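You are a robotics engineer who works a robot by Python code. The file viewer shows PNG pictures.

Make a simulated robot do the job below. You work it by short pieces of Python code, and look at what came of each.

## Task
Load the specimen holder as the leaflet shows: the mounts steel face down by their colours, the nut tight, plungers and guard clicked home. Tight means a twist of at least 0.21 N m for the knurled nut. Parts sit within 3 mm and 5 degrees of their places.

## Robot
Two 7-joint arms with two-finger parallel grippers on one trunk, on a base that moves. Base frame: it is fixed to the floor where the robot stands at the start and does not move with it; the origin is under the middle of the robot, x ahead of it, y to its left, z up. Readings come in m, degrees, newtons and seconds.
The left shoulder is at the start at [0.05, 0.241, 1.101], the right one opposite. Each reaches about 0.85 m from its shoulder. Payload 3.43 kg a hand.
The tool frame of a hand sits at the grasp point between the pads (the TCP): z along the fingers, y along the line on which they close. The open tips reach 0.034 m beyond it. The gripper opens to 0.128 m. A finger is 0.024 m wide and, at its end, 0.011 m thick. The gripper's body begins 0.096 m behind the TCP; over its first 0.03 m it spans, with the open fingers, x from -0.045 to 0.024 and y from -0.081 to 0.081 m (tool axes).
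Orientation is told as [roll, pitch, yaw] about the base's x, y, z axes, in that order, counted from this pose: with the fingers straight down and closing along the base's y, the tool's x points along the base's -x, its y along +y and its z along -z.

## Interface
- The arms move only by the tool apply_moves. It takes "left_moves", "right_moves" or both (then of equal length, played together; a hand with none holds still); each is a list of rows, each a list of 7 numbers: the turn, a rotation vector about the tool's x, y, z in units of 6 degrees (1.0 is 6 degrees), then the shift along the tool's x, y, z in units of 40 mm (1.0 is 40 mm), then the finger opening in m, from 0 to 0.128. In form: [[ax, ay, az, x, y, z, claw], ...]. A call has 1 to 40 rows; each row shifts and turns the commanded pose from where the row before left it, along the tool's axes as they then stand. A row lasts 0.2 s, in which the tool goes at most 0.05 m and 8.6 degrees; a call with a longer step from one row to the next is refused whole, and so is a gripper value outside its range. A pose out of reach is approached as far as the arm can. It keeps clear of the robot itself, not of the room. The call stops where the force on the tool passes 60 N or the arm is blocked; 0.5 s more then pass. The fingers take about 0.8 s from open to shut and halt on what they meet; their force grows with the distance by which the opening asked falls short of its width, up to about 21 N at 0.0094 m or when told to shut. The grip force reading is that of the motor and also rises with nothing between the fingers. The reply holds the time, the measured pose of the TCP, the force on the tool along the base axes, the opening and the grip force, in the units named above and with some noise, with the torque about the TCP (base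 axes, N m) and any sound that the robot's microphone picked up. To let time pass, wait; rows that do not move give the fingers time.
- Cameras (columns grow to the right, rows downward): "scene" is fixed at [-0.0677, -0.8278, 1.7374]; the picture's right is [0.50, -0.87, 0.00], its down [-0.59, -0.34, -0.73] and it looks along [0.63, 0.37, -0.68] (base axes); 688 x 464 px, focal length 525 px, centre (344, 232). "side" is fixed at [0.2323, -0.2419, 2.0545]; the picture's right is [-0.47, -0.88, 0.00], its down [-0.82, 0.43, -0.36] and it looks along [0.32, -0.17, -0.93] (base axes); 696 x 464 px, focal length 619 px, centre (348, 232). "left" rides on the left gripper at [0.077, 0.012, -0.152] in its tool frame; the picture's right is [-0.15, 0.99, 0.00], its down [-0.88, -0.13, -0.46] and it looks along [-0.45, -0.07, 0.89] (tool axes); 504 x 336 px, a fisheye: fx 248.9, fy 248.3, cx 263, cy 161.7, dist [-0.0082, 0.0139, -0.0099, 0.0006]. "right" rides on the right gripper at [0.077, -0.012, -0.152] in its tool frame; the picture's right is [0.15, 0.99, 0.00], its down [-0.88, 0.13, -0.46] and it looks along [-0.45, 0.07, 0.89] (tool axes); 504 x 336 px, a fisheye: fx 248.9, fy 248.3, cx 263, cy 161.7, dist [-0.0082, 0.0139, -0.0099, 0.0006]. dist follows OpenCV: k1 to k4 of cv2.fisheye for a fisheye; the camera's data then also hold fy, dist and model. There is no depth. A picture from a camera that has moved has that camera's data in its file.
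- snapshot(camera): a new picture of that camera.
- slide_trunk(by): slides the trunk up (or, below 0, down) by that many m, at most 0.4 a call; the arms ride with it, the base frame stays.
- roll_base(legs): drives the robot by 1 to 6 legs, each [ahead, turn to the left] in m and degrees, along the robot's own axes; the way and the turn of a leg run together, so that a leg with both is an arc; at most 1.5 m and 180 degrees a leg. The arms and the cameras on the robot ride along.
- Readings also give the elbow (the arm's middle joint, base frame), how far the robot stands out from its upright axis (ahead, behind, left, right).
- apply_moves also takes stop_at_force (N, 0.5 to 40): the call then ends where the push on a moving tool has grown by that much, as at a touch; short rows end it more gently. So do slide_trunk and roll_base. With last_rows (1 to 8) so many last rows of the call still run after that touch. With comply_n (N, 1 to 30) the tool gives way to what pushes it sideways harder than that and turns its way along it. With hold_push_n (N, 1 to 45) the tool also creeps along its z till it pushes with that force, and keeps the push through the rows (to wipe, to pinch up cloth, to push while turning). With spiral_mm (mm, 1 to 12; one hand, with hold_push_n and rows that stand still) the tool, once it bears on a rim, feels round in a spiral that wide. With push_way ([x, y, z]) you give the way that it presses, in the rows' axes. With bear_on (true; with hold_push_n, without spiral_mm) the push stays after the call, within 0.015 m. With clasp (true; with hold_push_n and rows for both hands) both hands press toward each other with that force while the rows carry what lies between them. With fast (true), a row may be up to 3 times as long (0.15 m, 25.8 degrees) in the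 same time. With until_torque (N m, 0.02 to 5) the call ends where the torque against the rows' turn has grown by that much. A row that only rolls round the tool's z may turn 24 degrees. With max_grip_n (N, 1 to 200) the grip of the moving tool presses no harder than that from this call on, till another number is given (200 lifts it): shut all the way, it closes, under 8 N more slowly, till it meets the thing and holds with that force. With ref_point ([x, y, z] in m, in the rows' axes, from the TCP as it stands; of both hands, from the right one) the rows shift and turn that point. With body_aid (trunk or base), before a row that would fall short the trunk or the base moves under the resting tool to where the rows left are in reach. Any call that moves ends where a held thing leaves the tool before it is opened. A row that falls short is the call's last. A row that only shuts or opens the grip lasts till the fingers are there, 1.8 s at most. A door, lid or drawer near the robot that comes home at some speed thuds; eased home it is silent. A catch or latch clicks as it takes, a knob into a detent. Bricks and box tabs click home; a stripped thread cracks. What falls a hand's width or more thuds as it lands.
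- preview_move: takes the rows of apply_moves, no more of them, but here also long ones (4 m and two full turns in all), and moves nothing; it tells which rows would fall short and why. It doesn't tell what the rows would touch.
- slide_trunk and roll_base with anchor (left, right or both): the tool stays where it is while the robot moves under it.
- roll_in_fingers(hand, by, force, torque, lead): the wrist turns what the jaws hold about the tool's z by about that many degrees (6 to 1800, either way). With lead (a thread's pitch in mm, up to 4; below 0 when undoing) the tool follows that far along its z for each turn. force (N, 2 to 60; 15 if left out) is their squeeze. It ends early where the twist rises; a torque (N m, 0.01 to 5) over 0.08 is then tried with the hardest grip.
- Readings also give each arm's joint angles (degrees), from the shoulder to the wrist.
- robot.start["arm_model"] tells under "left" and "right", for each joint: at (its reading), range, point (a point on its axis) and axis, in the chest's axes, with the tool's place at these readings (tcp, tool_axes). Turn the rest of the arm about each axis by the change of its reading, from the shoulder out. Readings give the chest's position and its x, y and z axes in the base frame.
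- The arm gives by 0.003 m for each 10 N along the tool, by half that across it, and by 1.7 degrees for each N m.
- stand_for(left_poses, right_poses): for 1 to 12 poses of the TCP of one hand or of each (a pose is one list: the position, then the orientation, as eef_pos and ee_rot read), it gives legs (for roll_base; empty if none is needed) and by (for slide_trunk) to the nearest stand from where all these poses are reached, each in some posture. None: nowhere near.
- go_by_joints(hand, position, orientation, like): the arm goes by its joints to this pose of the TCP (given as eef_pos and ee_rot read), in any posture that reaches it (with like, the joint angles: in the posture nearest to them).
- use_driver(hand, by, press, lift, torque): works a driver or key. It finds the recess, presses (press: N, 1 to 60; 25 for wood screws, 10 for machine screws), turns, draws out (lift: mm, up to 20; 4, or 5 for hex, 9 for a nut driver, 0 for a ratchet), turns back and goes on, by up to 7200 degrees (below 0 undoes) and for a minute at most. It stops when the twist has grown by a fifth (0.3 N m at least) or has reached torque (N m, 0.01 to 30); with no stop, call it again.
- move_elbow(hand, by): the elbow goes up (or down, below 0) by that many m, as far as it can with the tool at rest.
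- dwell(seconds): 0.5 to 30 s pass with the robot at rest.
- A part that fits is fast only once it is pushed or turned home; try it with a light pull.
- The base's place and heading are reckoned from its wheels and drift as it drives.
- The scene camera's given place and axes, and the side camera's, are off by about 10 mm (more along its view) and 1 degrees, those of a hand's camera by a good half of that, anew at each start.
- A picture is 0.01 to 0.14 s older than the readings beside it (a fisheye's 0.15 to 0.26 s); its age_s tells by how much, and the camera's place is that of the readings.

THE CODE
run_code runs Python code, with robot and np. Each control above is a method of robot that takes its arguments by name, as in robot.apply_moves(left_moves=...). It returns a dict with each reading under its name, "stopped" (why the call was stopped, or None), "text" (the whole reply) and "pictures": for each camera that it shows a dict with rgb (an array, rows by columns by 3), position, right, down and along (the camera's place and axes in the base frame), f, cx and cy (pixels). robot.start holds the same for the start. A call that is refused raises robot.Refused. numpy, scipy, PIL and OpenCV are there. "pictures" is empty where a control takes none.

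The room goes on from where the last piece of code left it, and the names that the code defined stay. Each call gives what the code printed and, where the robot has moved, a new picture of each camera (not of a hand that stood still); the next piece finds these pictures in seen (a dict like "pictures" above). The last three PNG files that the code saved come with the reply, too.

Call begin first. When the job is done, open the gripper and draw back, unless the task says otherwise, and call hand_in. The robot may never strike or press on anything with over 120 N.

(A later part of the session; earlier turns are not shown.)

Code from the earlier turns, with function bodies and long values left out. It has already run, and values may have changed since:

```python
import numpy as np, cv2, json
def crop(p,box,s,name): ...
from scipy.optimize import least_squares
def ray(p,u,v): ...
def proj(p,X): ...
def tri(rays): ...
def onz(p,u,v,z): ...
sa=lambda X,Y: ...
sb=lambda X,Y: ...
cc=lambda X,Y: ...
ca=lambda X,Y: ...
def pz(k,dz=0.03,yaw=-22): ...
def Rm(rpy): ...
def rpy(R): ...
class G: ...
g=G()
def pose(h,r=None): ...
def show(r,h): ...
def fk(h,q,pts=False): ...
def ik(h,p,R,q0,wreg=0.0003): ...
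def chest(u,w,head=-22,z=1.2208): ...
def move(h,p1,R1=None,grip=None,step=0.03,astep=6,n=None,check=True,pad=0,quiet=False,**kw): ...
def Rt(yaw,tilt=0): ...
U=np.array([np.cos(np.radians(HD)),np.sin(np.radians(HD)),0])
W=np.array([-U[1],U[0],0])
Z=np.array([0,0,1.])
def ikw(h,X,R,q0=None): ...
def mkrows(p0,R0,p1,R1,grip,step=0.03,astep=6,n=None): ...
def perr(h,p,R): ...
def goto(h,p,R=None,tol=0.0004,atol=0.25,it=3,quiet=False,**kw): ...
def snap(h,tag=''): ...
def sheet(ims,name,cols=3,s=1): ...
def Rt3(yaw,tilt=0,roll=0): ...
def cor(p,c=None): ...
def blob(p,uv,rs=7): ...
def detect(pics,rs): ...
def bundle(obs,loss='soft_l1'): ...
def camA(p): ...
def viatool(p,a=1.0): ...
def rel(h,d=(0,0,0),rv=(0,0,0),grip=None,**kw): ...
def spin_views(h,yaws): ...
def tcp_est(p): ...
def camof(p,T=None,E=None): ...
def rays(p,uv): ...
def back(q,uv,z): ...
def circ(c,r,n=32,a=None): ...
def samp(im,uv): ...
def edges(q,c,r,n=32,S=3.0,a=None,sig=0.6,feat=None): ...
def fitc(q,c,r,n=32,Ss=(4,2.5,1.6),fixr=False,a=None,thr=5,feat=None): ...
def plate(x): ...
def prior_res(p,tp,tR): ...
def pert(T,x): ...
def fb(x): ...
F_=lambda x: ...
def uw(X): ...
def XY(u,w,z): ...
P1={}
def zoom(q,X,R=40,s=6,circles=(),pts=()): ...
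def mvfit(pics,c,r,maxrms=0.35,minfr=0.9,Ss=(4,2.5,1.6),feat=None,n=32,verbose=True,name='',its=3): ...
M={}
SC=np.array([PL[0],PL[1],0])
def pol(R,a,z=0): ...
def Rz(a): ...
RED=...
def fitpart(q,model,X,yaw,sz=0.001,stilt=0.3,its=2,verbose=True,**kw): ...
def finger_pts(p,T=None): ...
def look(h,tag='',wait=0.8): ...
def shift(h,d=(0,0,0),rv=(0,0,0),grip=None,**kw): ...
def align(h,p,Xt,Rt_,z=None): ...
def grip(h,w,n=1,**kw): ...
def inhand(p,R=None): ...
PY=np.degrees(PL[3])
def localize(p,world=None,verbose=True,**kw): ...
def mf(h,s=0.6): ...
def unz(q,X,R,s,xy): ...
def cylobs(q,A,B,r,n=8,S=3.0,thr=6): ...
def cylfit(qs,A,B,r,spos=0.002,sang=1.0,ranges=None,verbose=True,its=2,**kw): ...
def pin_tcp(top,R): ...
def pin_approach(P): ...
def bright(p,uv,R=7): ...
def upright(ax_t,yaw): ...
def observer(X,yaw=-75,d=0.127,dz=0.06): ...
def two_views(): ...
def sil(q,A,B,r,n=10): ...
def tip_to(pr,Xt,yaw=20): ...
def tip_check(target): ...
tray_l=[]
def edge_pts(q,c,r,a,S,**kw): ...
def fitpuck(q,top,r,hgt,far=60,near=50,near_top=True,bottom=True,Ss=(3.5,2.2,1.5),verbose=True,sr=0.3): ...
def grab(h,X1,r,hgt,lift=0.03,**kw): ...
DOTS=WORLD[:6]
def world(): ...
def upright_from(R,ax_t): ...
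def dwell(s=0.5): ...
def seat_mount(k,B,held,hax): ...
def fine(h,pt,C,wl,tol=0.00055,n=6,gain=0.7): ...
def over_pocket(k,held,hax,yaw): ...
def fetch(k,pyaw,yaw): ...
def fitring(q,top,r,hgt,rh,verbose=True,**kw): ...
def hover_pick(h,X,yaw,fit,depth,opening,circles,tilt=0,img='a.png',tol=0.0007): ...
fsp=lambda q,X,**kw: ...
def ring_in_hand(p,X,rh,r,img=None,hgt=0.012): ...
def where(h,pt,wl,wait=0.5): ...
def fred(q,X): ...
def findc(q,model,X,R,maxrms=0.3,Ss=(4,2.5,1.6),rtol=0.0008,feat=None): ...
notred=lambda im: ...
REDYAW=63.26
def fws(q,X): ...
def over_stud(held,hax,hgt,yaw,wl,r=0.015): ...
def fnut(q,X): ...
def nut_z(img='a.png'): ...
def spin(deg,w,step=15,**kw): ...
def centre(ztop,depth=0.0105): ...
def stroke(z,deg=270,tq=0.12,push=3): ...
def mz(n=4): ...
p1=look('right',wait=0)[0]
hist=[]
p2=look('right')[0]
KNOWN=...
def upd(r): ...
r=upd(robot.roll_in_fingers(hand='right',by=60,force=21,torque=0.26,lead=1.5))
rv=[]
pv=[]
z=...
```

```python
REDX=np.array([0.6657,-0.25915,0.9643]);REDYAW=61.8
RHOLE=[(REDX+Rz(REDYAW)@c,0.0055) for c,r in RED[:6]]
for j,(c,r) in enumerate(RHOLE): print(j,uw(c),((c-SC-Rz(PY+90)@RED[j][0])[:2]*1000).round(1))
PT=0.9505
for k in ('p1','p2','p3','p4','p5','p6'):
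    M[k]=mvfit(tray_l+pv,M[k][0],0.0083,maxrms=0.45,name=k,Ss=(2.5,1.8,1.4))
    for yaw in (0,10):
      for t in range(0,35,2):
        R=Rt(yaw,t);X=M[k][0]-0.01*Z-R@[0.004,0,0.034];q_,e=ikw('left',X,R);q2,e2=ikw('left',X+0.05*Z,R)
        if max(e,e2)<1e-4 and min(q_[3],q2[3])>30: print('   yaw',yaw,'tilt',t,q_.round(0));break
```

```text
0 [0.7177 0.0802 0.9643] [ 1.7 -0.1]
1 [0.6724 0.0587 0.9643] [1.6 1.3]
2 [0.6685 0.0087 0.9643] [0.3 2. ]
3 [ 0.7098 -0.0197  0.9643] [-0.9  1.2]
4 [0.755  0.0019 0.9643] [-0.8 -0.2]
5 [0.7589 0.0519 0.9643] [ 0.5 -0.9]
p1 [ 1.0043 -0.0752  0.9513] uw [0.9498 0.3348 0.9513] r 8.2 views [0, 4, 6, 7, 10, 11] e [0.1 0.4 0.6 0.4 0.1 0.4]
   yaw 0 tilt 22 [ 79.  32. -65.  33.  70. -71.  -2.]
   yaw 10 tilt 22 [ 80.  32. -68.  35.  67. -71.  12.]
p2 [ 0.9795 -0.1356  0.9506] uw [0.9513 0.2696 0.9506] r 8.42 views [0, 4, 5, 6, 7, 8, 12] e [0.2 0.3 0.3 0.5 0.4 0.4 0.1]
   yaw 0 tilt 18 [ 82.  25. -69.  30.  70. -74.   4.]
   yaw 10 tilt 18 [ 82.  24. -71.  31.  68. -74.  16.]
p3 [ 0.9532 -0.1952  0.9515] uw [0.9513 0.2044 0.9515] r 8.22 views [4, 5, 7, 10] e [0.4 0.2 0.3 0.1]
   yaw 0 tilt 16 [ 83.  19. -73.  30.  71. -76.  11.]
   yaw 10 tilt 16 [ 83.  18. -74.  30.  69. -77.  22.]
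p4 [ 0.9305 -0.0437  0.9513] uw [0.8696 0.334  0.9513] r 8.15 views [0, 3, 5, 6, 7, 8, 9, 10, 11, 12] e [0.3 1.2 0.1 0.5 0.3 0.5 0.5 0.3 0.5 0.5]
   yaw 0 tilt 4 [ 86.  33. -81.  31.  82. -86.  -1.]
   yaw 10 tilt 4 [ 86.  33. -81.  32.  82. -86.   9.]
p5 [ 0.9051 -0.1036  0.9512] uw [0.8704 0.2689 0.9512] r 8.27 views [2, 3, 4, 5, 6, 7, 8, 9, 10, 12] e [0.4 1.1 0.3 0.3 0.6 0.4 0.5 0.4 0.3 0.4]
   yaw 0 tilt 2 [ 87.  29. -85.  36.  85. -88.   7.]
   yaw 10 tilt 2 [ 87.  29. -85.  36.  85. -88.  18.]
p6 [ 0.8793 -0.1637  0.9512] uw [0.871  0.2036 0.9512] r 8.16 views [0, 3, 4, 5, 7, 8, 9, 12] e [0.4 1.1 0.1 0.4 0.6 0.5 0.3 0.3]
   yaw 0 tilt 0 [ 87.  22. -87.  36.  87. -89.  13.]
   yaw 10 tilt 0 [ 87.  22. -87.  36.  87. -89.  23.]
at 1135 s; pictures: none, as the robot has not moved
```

```python
W2=DOTS+RHOLE;PT=0.9511
def fpl(q,X):
    c,r,rms,fr=fitc(q,X,0.0083,Ss=(3.5,2.2,1.5));print('   top',c.round(4),round(r*1e3,2),round(rms,2),fr)
    if rms>0.6 or abs(r-0.0083)>0.0007: print('   POOR FIT');return np.array(X)
    return c
def pick_plunger(k,tilt):
    h='left';R=Rt(0,tilt);X=M[k][0]*[1,1,0]+PT*Z;s=np.sin(np.radians(tilt));x0=0.012*s;dd=min(0.0115,0.0122-(0.011-x0)*s)
    T=lambda X,dz:X+(dz-dd)*Z-R@[x0,0,0.034]
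    goto(h,T(X,0.06),R,it=1,grip=0.034,quiet=True)
    move(h,T(X,0.02),R,step=0.015,quiet=True)
    p,q=look(h);X1=fpl(q,X);t=T(X1,0.002);align(h,p,t,R,z=t[2])
    for i in range(5):
        p,q=look(h);X1=fpl(q,X1);d=T(X1,0)-p['T'][0];print('left over',(d*1000).round(2))
        if (abs(d@W)<0.0005 and abs(d@U)<0.0012 and abs(d[2])<0.0009) or i==4: break
        shift(h,d*0.7,check=False)
    im0=zoom(q,X1,30,8,circles=[(X1,0.0083),(X1-0.014*Z,0.009)],pts=finger_pts(p))
    grip(h,0.0);print('gripped',mf(h),g.last['left_grip_width'])
    pg,q=look(h,wait=0);X2=fpl(q,X1);top=pg['T'][1].T@(X2-pg['T'][0]);ax=pg['T'][1].T@(-Z);print('top in hand',top.round(4))
    r=shift(h,(0,0,0.026),n=13,stop_at_force=6);print(r['stopped'],mf(h),g.last['left_grip_width'])
    p,q=look(h,wait=0);Xn=p['T'][0]+p['T'][1]@top
    sheet([im0,zoom(camof(pg),X2,30,8,circles=[(X2,0.0083)]),zoom(q,Xn,30,8,circles=[(Xn,0.0083),(Xn-0.038*Z,0.004)])],'b.png',3)
    if r['stopped']: raise RuntimeError('stuck')
    shift(h,(0,0,0.03));return top,ax
ptop,pax=pick_plunger('p6',4)
move('left',XY(0.80,0.2,1.09),quiet=True)
RH0=upright_from(Rt(-4.5,4),pax)
XM=XY(0.775,-0.02,1.035)
goto('left',XM+0.04*Z-RH0@ptop,RH0,it=1,quiet=True);goto('left',XM-RH0@ptop,RH0,it=1)
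def two():
    dwell(0.8);pl_=look('left',wait=0)[0];pr=look('right',wait=0)[0];localize(pl_,W2);localize(pr,W2);return pl_,pr
pl_,pr=two();top=pl_['T'][0]+pl_['T'][1]@ptop;ax=pl_['T'][1]@pax
sheet([zoom(camof(x),top+0.02*ax,30,12,circles=[(top,0.0083),(top+0.014*ax,0.009),(top+0.038*ax,0.004)]) for x in (pl_,pr)],'a.png',2)
```

```text
top [ 0.8793 -0.1634  0.9511] 8.25 0.11 1.0
align [  0.8   -0.21 -18.08] [-0.06  0.01 -0.4 ]
   top [ 0.8795 -0.1636  0.9511] 8.22 0.14 1.0
left over [ 0.27  0.97 -2.09]
   top [ 0.8786 -0.163   0.9511] 8.13 0.1 1.0
left over [-0.94  0.91  0.5 ]
   top [ 0.8792 -0.1645  0.9511] 8.21 0.12 1.0
left over [ 0.1  -0.92 -0.25]
   top [ 0.8799 -0.1644  0.9511] 8.26 0.13 1.0
left over [ 1.07 -0.33 -0.85]
gripped [-0.22 -0.3  -0.32] 0.0177
   top [ 0.8798 -0.1649  0.9511] 8.3 0.16 1.0
top in hand [-0.0011 -0.0003  0.0236]
None [ 0.22  0.01 -0.62] 0.0177
left at [0.7011, -0.3266, 1.057] [0.2, -3.7, -28.6] err mm [-1.8 -1.7  1.4] deg [-0.32 -0.2   0.39] it 0 t 1157.1 w 0.0177
loc [ 0.701  -0.3271  1.0589] [  0.23  -3.78 -28.58] d mm [ 0.22 -0.24  0.9 ] n [6, 8, 9, 10, 11] px 0.07
loc [ 0.6001 -0.4055  1.0451] [-5.000e-02 -3.500e+01  6.627e+01] d mm [-0.19  0.15 -0.18] n [3, 4, 5] px 0.06
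at 1158 s; pictures: scene, left, side, b.png, a.png
```

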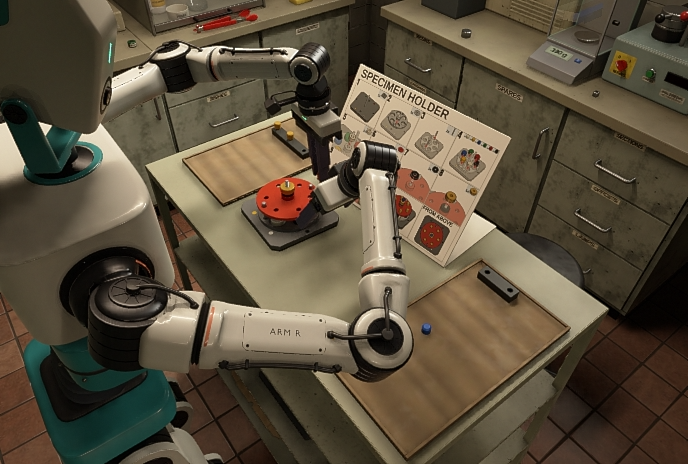

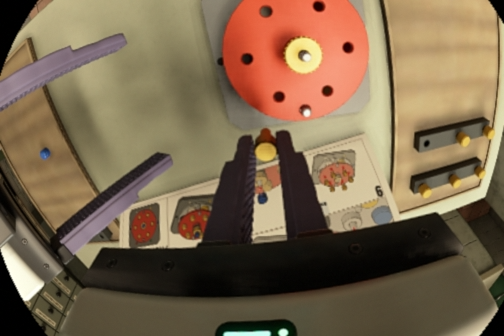

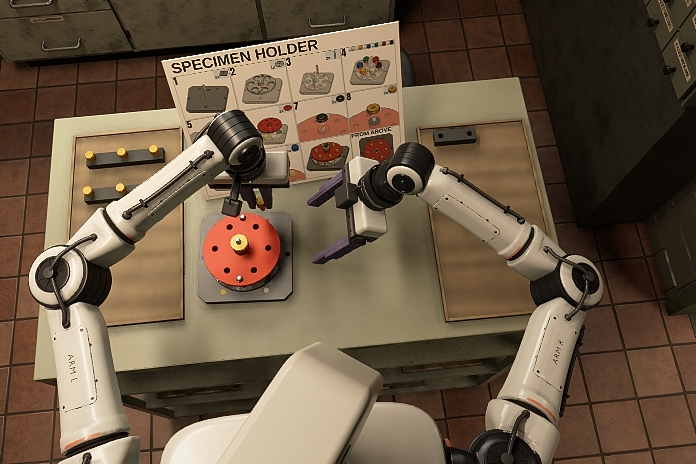

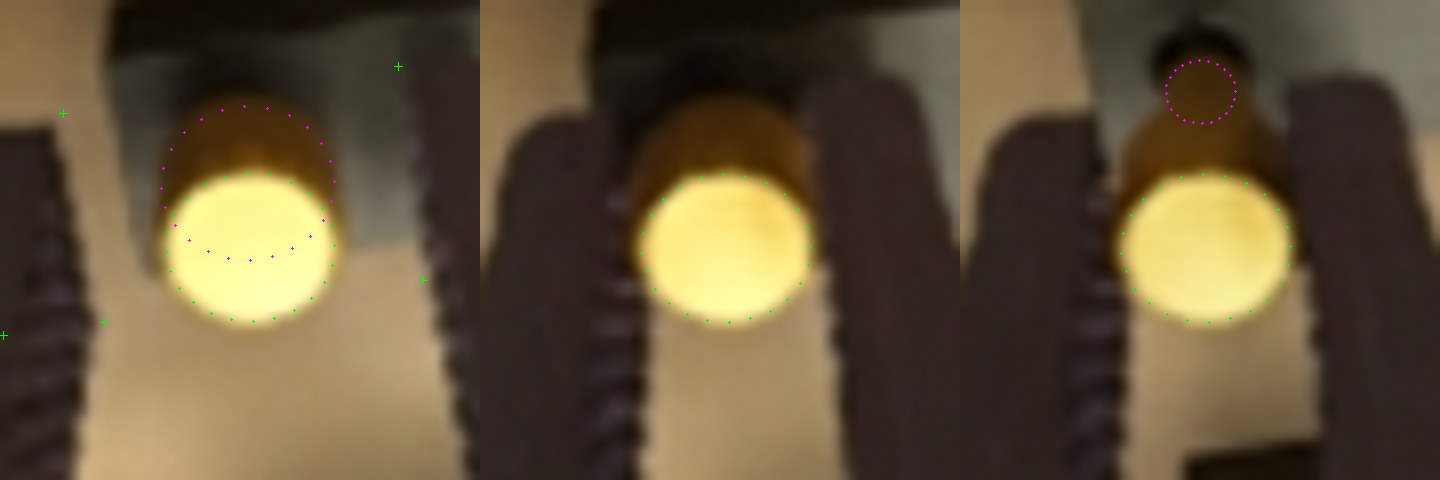

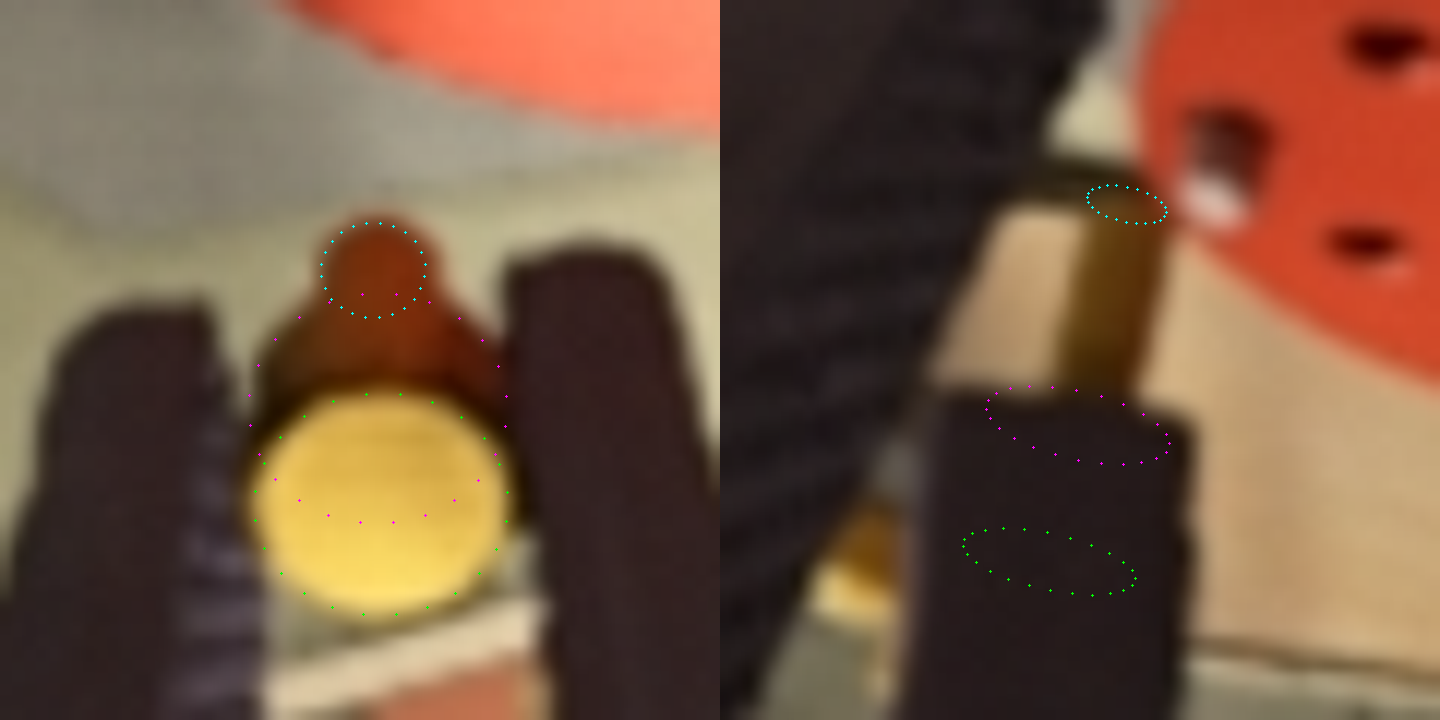

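```python
PLEN=0.038;used=set()
def wl(j=None): return DOTS+[c for i,c in enumerate(RHOLE) if i not in used and i!=j]
HYAW={0:-4.5,3:-4.5,1:55.5,4:55.5,2:-64.5,5:-64.5}
def over_hole(j,ptop,pax,tilt):
    R=upright_from(Rt(HYAW[j],tilt),pax);tip=ptop+PLEN*pax;C=RHOLE[j][0]*[1,1,0]
    p0,R0=pose('left');z=(p0+R0@tip)[2]
    if z<1.022: shift('left',(0,0,1.027-z))
    goto('left',C+1.027*Z-R@tip,R,it=1,quiet=True)
    p,q=look('left',wait=0.5);localize(p,wl(j),verbose=False);t=C+0.995*Z-R@tip;align('left',p,t,R,z=t[2])
    p,q=look('left');localize(p,wl(j),verbose=False);t=C+0.969*Z-R@tip;align('left',p,t,R,z=t[2])
    p,B=fine('left',tip,C,wl(j),tol=0.0005,gain=0.6);pr=look('right',wait=0)[0];localize(pr,wl(j),verbose=False);ax=p['T'][1]@pax;print('lean deg',np.degrees(ax[:2]).round(2))
    sheet([zoom(camof(x),B+0.012*Z,30,10,circles=[(B-PLEN*ax,0.0083),(B,0.004),RHOLE[j]]) for x in (p,pr)],'a.png',2)
    return p,B
def ptip(j,wait=0.5):
    p,q=look('left',wait=wait);localize(p,wl(j),verbose=False);B=p['T'][0]+p['T'][1]@(ptop+PLEN*pax);q=camof(p)
    c,r,rms,fr=fitc(q,p['T'][0]+p['T'][1]@ptop,0.0083,Ss=(3.5,2.2,1.5));sl=p['T'][1].T@(c-p['T'][0])-ptop
    print('tip',B.round(4),'off',((B-RHOLE[j][0])[:2]*1000).round(2),'F',g.last.get('left_mean force'),'slip',(sl*1000).round(1),round(rms,2));return p,B
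j=5;p,B=over_hole(j,ptop,pax,4)
r=shift('left',(0,0,0.940-B[2]),n=29,stop_at_force=3);print(r['stopped']);p,B=ptip(j)
```

```text
align [  1.08   2.11 -32.15] [ 0.08  0.19 -0.26]
align [ -0.13  -0.56 -26.26] [0.08 0.15 0.22]
loc [ 0.716  -0.2547  1.03  ] [ -0.14  -4.18 -88.09] d mm [ 0.43  0.42 -0.65] n [0, 1, 2, 6, 7, 8] px 0.08
point [ 0.7156 -0.2576  0.9686] off [ 0.14  0.   -0.  ]
lean deg [-0.15 -0.16]
stopped in row 10 (left hand): the force on the tool changed by as much as was asked; the commanded pose now lies on the row's line, as far along as the tool got
tip [ 0.7155 -0.2574  0.9617] off [-0.24  0.18] F [-1.35, -0.69, -0.33] slip [ 0.1  1.2 -0. ] 0.42
at 1169 s; pictures: scene, left, side, a.png
```

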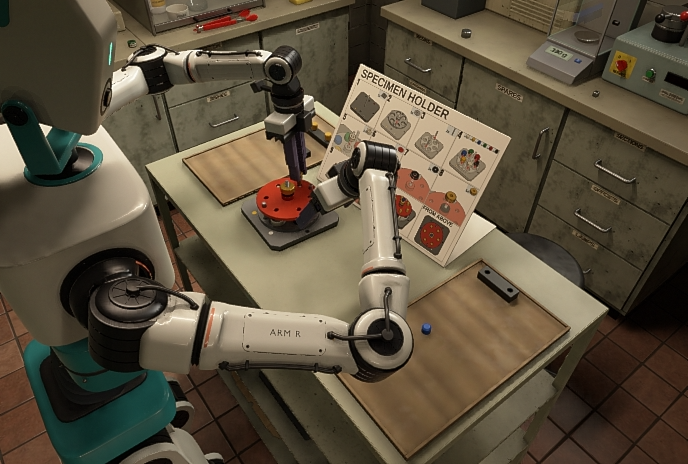

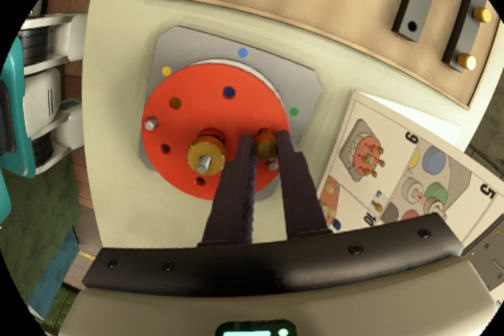

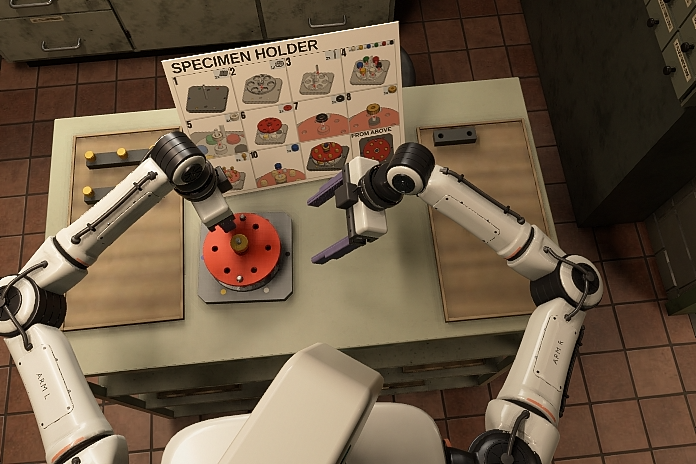

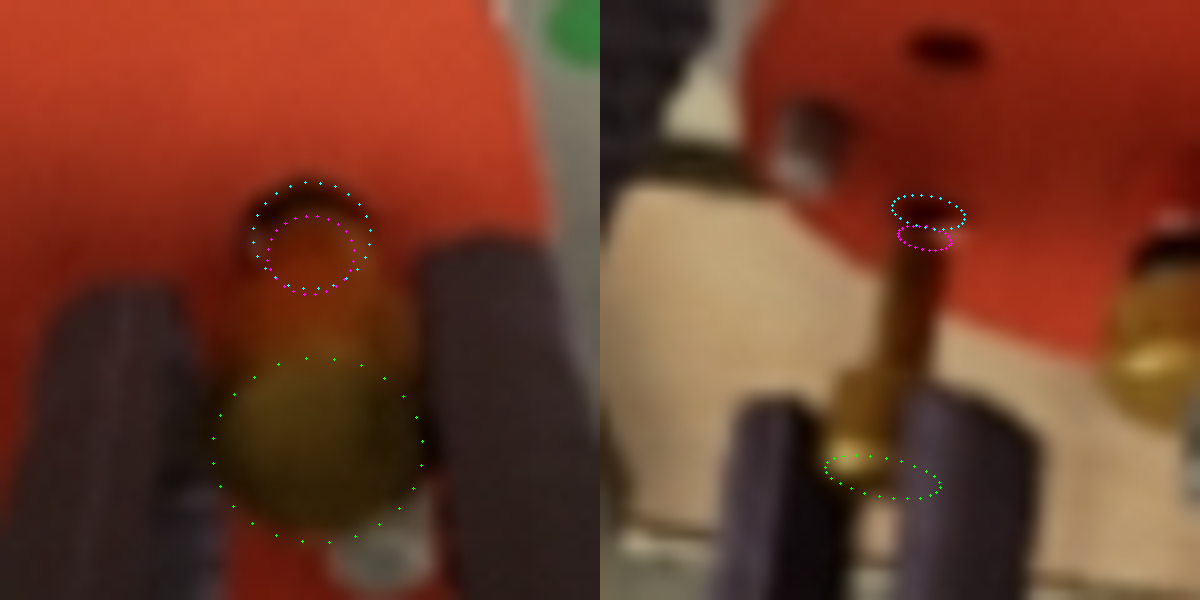

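```python
def push_in(j,B,zgoal=0.940,f=4,tries=5):
    for i in range(tries):
        F=np.array(g.last['left_mean force'])*[1,1,0]
        if np.linalg.norm(F)>0.8: shift('left',F/np.linalg.norm(F)*min(0.0007,0.0002+np.linalg.norm(F)*0.00015),check=False);print('  yield',mf('left'))
        z0=B[2];r=shift('left',(0,0,zgoal-B[2]),n=max(3,int((B[2]-zgoal)/0.001)),stop_at_force=f);p,B=ptip(j)
        if not r['stopped'] or (z0-B[2]<0.001 and np.linalg.norm(g.last['left_mean force'][:2])<0.8): break
    return p,B
p,B=push_in(j,B)
pr=look('right',wait=0)[0];localize(pr,wl(j),verbose=False);ax=p['T'][1]@pax
sheet([zoom(camof(x),B+0.025*Z,30,10,circles=[(B-PLEN*ax,0.0083),(B-0.023*ax,0.009),RHOLE[j]]) for x in (p,pr)],'a.png',2)
```

```text
yield [-0.63 -0.57  0.23]
   >> heard: snap
tip [ 0.7149 -0.2577  0.9408] off [-0.86 -0.13] F [-1.39, -1.32, 1.44] slip [ 1.   1.7 -0.1] 0.61
at 1175 s; pictures: scene, left, side, a.png
```

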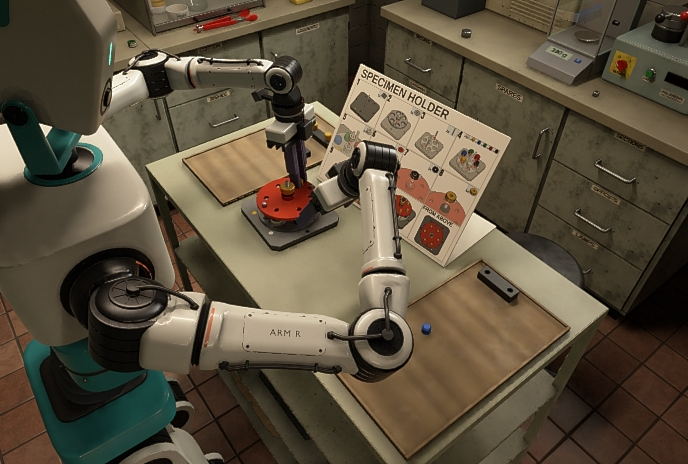

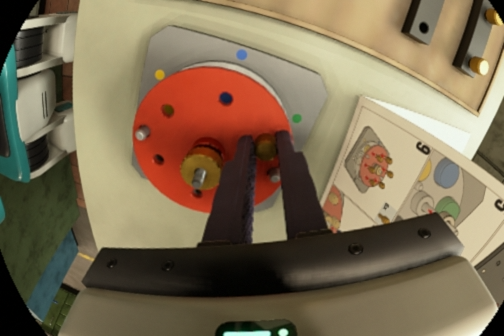

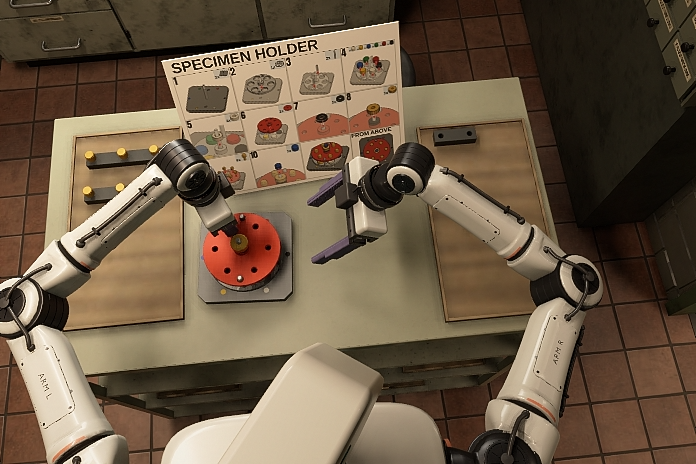

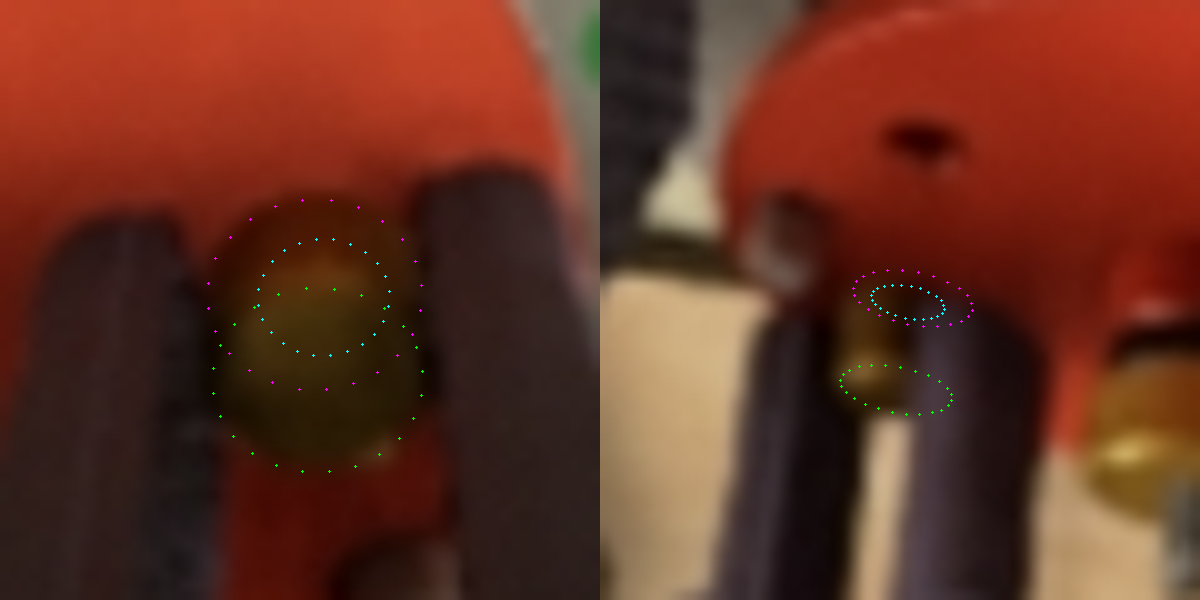

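```python
shift('left',(-0.0003,-0.0003,0),check=False);print(mf('left'))
for i in range(2):
    shift('left',(0,0,-0.0007),check=False);print('push',mf('left'),g.last['left_eef_pos'])
for i in range(8):
    shift('left',(0,0,0.0005),check=False);F=mf('left');print('pull',F,g.last['left_eef_pos'])
    if F[2]<-1.5: break
p,B=ptip(j)
for i in range(8):
    shift('left',(0,0,-0.0007),check=False);F=mf('left');print('push',F,g.last['left_eef_pos'])
    if F[2]>4: break
p,B=ptip(j)
```

```text
[-0.81 -1.36  1.22]
push [-1.   -1.09  1.1 ] [0.7152, -0.2548, 1.0026]
push [-0.22 -0.05  4.1 ] [0.7152, -0.2548, 1.0026]
pull [-0.24  0.01  2.45] [0.7152, -0.2548, 1.0026]
pull [ 0.48 -0.12  2.53] [0.7152, -0.2547, 1.0026]
pull [-0.08 -0.23  0.25] [0.7152, -0.2547, 1.0026]
pull [-1.71 -0.78 -0.64] [0.7152, -0.2547, 1.0026]
pull [-1.99 -1.32 -1.47] [0.7152, -0.2546, 1.0026]
pull [-2.22 -1.32 -1.8 ] [0.7153, -0.2545, 1.0026]
tip [ 0.715  -0.2573  0.9409] off [-0.82  0.25] F [-2.25, -1.09, -1.92] slip [ 0.6  1.5 -0.1] 0.52
push [-2.21 -1.1  -0.13] [0.7153, -0.2544, 1.0026]
push [-2.43 -1.28 -0.31] [0.7155, -0.2536, 1.0029]
push [-2.46 -1.14  1.31] [0.7155, -0.2536, 1.0029]
push [-0.91 -0.44  3.43] [0.7155, -0.2535, 1.0029]
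push [-1.2  -0.29  3.5 ] [0.7155, -0.2536, 1.0029]
push [-0.76 -0.05  5.2 ] [0.7155, -0.2536, 1.0028]
tip [ 0.7149 -0.2569  0.9406] off [-0.89  0.71] F [-1.31, 0.32, 5.13] slip [ 0.6  1.5 -0.1] 0.55
at 1191 s; pictures: scene, side
```

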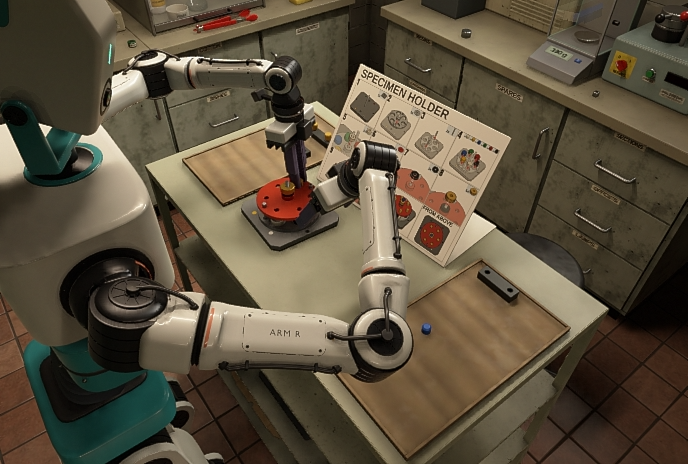

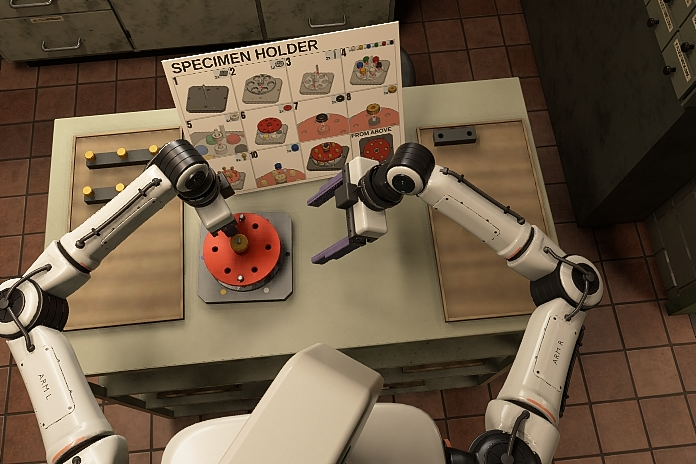

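```python
def leave(j):
    Fz=g.last['left_mean force'][2]
    shift('left',(0,0,max(0,Fz)*0.00025),check=False);grip('left',0.028);print('released',mf('left'));used.add(j)
    shift('left',(0,0,0.02),step=0.005);shift('left',(0,0,0.05),step=0.02)
def bring(k,j,tilt):
    global ptop,pax
    move('left',XY(0.78,0.24,1.07),Rt(0,tilt),quiet=True)
    ptop,pax=pick_plunger(k,tilt)
    move('left',XY(0.78,0.19,1.09),quiet=True)
    return over_hole(j,ptop,pax,tilt)
leave(5)
j=4;p,B=bring('p5',j,5)
```

```text
released [-0.1   0.14 -0.21]
   top [ 0.9057 -0.1036  0.9511] 8.26 0.09 1.0
align [  0.48   2.06 -17.78] [-0.03  0.24 -0.08]
   top [ 0.9054 -0.1038  0.9511] 8.28 0.07 1.0
left over [-1.23  0.11 -2.77]
   top [ 0.9045 -0.1041  0.9511] 8.24 0.1 1.0
left over [-0.04 -0.35 -0.73]
gripped [-0.11 -0.48  0.39] 0.0178
   top [ 0.9045 -0.1044  0.9511] 8.31 0.14 1.0
top in hand [-0.0001 -0.0003  0.0236]
None [ 0.05 -0.01 -0.7 ] 0.0178
align [  0.09   0.42 -33.14] [-0.11 -0.07  0.08]
align [ -0.57  -0.55 -26.61] [-0.05 -0.08 -0.01]
loc [ 0.6898 -0.3031  1.0302] [-0.63 -4.77 31.76] d mm [ 0.33 -0.65  0.93] n [3, 4, 6, 8, 9] px 0.71
point [ 0.692  -0.3028  0.9688] off [ 0.14  1.03 -0.  ]
point [ 0.6924 -0.3013  0.9697] off [-0.28 -0.47 -0.  ]
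point [ 0.6924 -0.3015  0.9695] off [-0.26 -0.21 -0.  ]
lean deg [ 0.15 -0.33]
at 1222 s; pictures: scene, left, side, b.png, a.png
```

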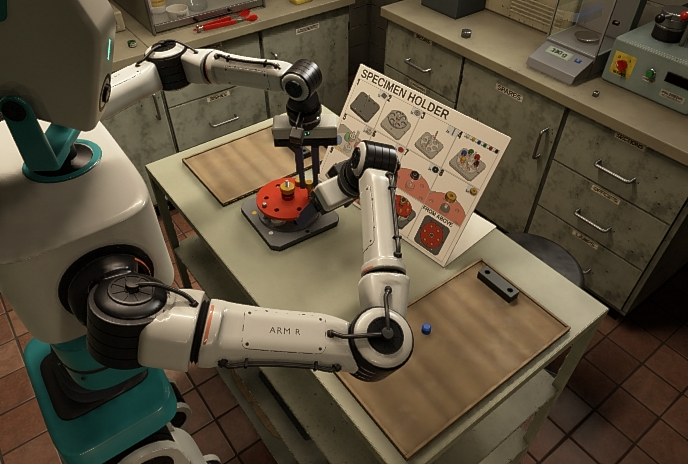

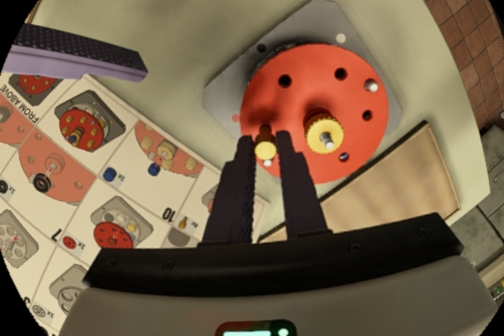

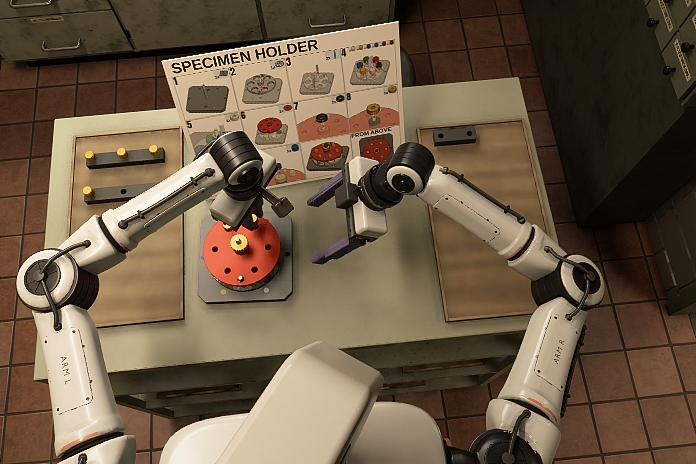

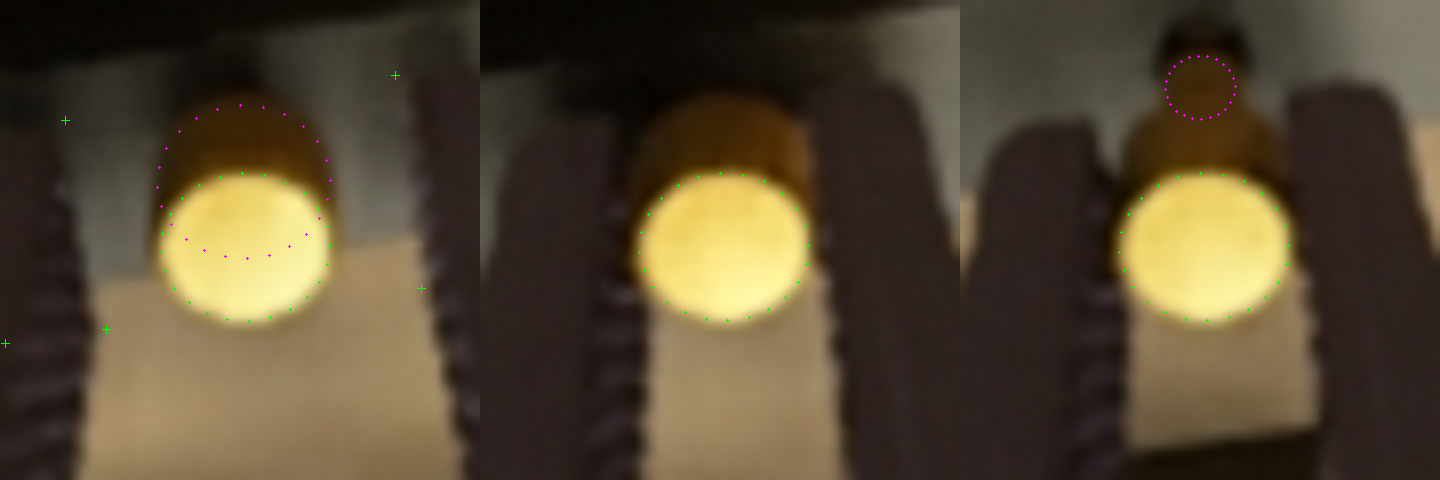

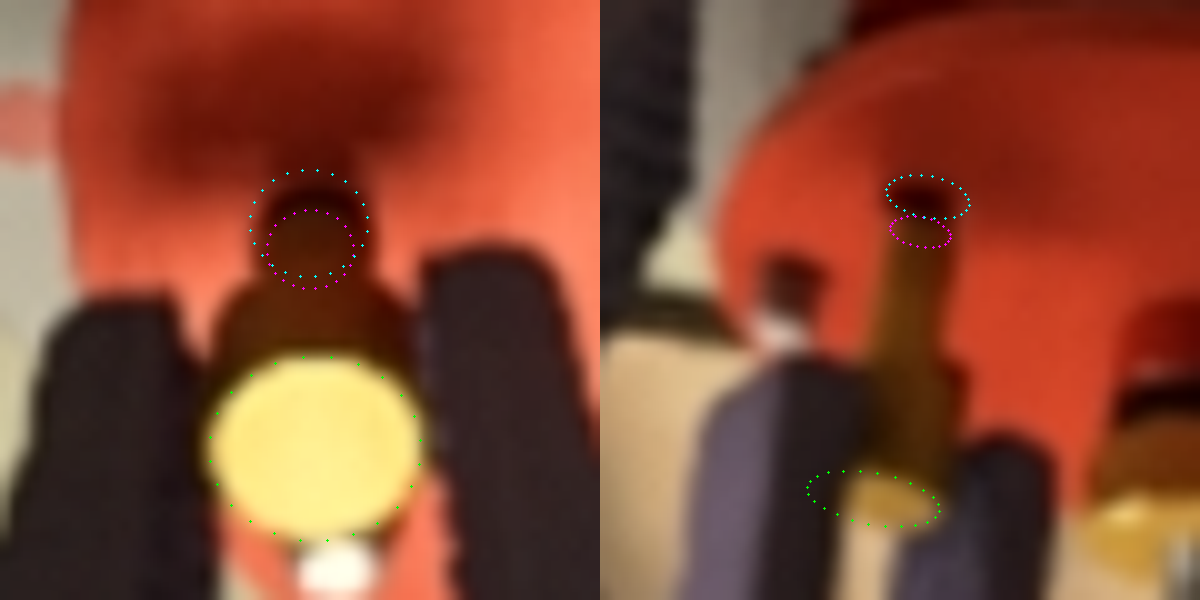

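```python
def refit(p,j=None,verbose=True):
    global REDX,REDYAW,RHOLE
    localize(p,DOTS,verbose=False);q=camof(p)
    model=[RED[i] for i in range(6) if i not in used and i!=j]
    ob=findc(q,model,REDX,Rz(REDYAW),maxrms=0.35)
    if not ob: print('no holes seen');return
    C=np.array([model[i][0] for i,b in ob]);Bp=np.array([b for i,b in ob])
    f=lambda x:np.r_[((proj(q,REDX+[x[0],x[1],x[3]]+C@Rz(REDYAW+x[2]).T)-Bp)/0.12).ravel(),(REDX[:2]+x[:2]-SC[:2])/0.0005,x[2]/1.0,(REDX[2]+x[3]-0.9644)/0.0003]
    s=least_squares(f,np.zeros(4),x_scale=[1e-3,1e-3,1,1e-3],loss='soft_l1',f_scale=2);x=s.x
    REDX=REDX+[x[0],x[1],x[3]];REDYAW+=x[2];RHOLE=[(REDX+Rz(REDYAW)@c,0.0055) for c,r in RED[:6]]
    if verbose: print('red',((REDX-SC)[:2]*1000).round(2),round(REDX[2],4),'yaw off',round(REDYAW-PY-90,2),'n',len(ob),'px',round(np.sqrt(np.mean(s.fun[:2*len(ob)]**2))*0.12,2))
refit(p,j)
def fine_hole(j,tol=0.0005,n=5):
    tip=ptop+PLEN*pax
    for i in range(n):
        p,q=look('left');refit(p,j);B=p['T'][0]+p['T'][1]@tip;d=(RHOLE[j][0]-B)*[1,1,0];print('tip',B.round(4),'to go',(d[:2]*1000).round(2))
        if np.linalg.norm(d)<tol or i==n-1: break
        shift('left',d*0.6,check=False)
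    pr=look('right',wait=0)[0];localize(pr,DOTS,verbose=False);ax=p['T'][1]@pax;print('lean deg',np.degrees(ax[:2]).round(2))
    sheet([zoom(camof(x),B+0.012*Z,30,10,circles=[(B-PLEN*ax,0.0083),(B,0.004),RHOLE[j]]) for x in (p,pr)],'a.png',2)
    return p,B
p,B=fine_hole(j)
```

```text
red [0.59 0.38] 0.9644 yaw off -0.06 n 3 px 0.11
red [0.57 0.4 ] 0.9645 yaw off -0.03 n 3 px 0.11
tip [ 0.6924 -0.3017  0.9688] to go [1.03 0.6 ]
red [0.57 0.5 ] 0.9645 yaw off -0.04 n 3 px 0.09
tip [ 0.6919 -0.3009  0.969 ] to go [ 1.48 -0.14]
red [0.4 0.5] 0.9641 yaw off -0.07 n 4 px 0.14
tip [ 0.6928 -0.3002  0.9681] to go [ 0.47 -0.89]
red [0.42 0.5 ] 0.9641 yaw off -0.12 n 4 px 0.15
tip [ 0.6936 -0.3015  0.9679] to go [-0.41  0.44]
red [0.44 0.39] 0.9641 yaw off -0.15 n 4 px 0.14
tip [ 0.6937 -0.3015  0.968 ] to go [-0.53  0.33]
lean deg [ 0.18 -0.33]
at 1227 s; pictures: scene, side, a.png
```

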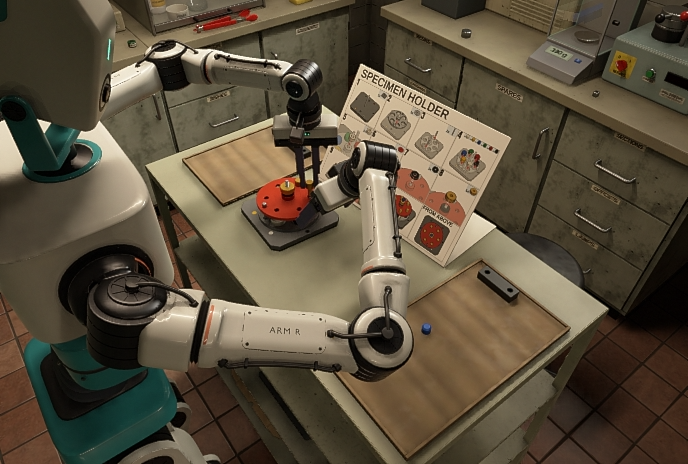

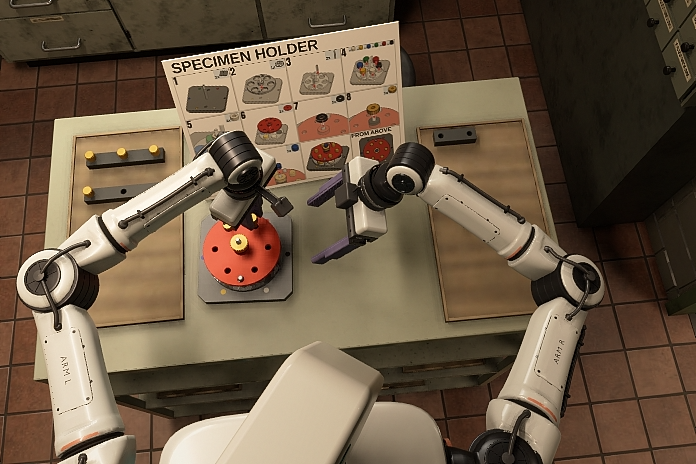

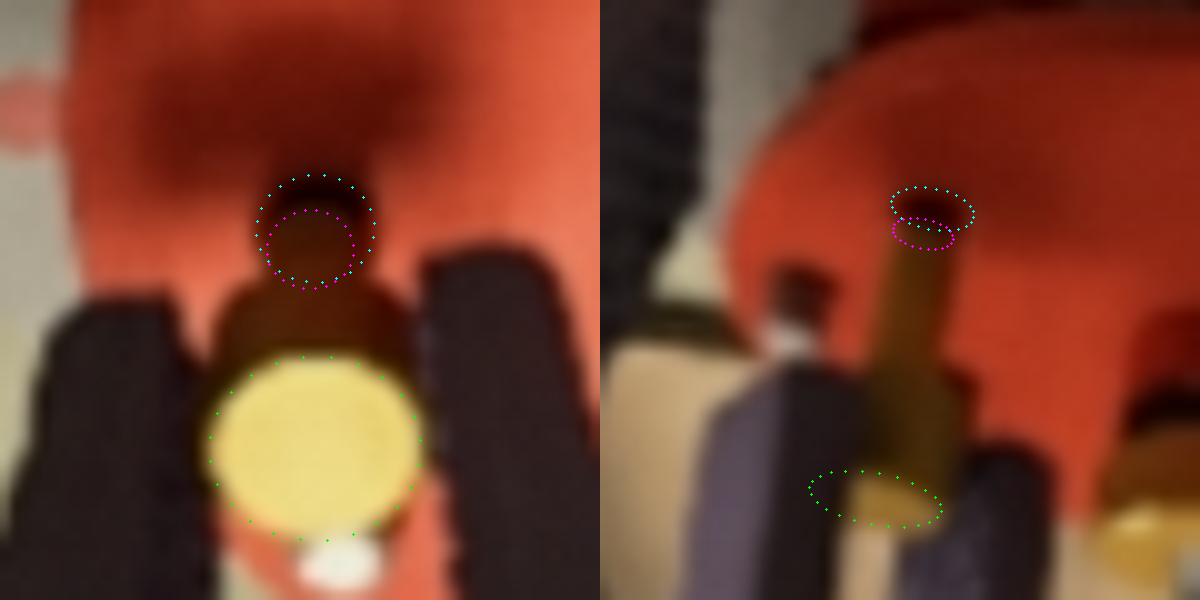

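```python
r=shift('left',(0,0,0.940-B[2]),n=28,stop_at_force=3);print(r['stopped'])
p,B=ptip(j)
pr=look('right',wait=0)[0];localize(pr,DOTS,verbose=False);ax=p['T'][1]@pax
sheet([zoom(camof(x),B+0.022*Z,30,10,circles=[(B-PLEN*ax,0.0083),RHOLE[j]]) for x in (p,pr)],'a.png',2)
```

```text
stopped in row 28 (left hand): the force on the tool changed by as much as was asked; the commanded pose now lies on the row's line, as far along as the tool got
tip [ 0.6933 -0.3019  0.9418] off [ 0.11 -0.73] F [0.12, 0.63, -0.81] slip [ 0.1  0.1 -0. ] 0.17
at 1234 s; pictures: scene, left, side, a.png
```

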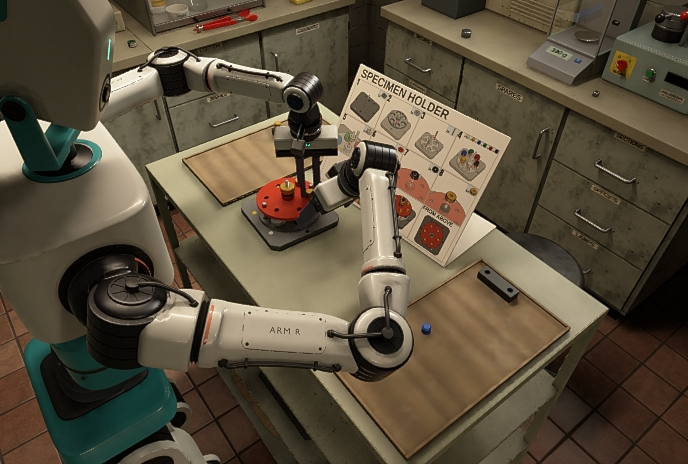

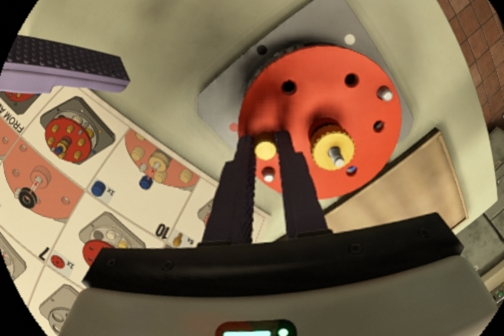

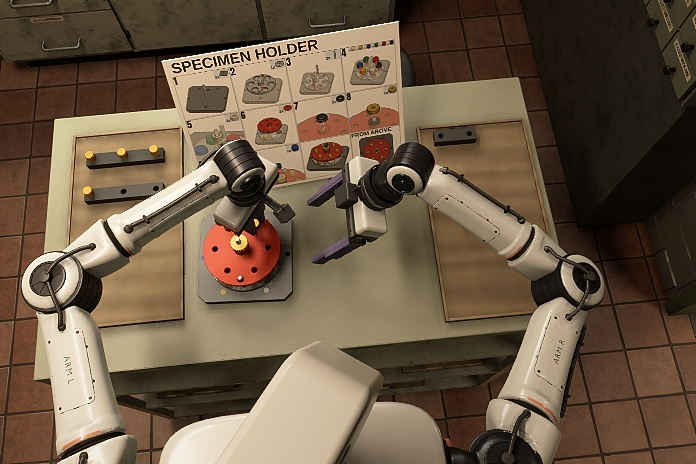

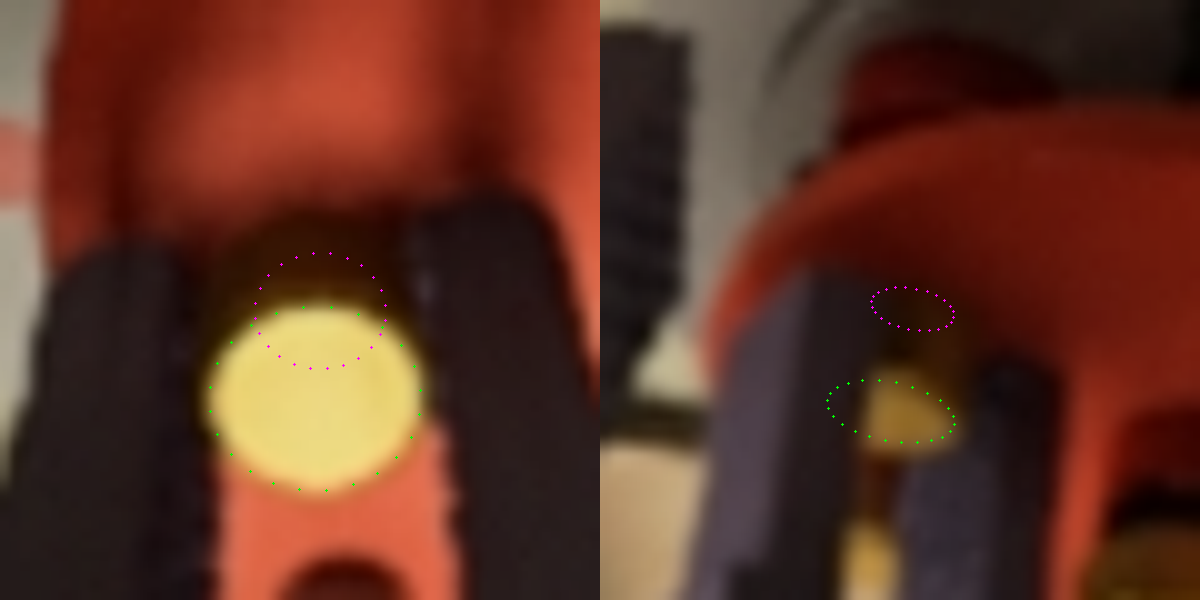

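```python
r=shift('left',(0,0,-0.003),n=6,stop_at_force=5);print(r['stopped'])
p,B=ptip(j)
```

```text
>> heard: snap
None
tip [ 0.6933 -0.3014  0.9409] off [ 0.05 -0.26] F [-0.33, 1.22, 1.85] slip [ 0.1  0.1 -0. ] 0.16
at 1236 s; pictures: scene, side
```

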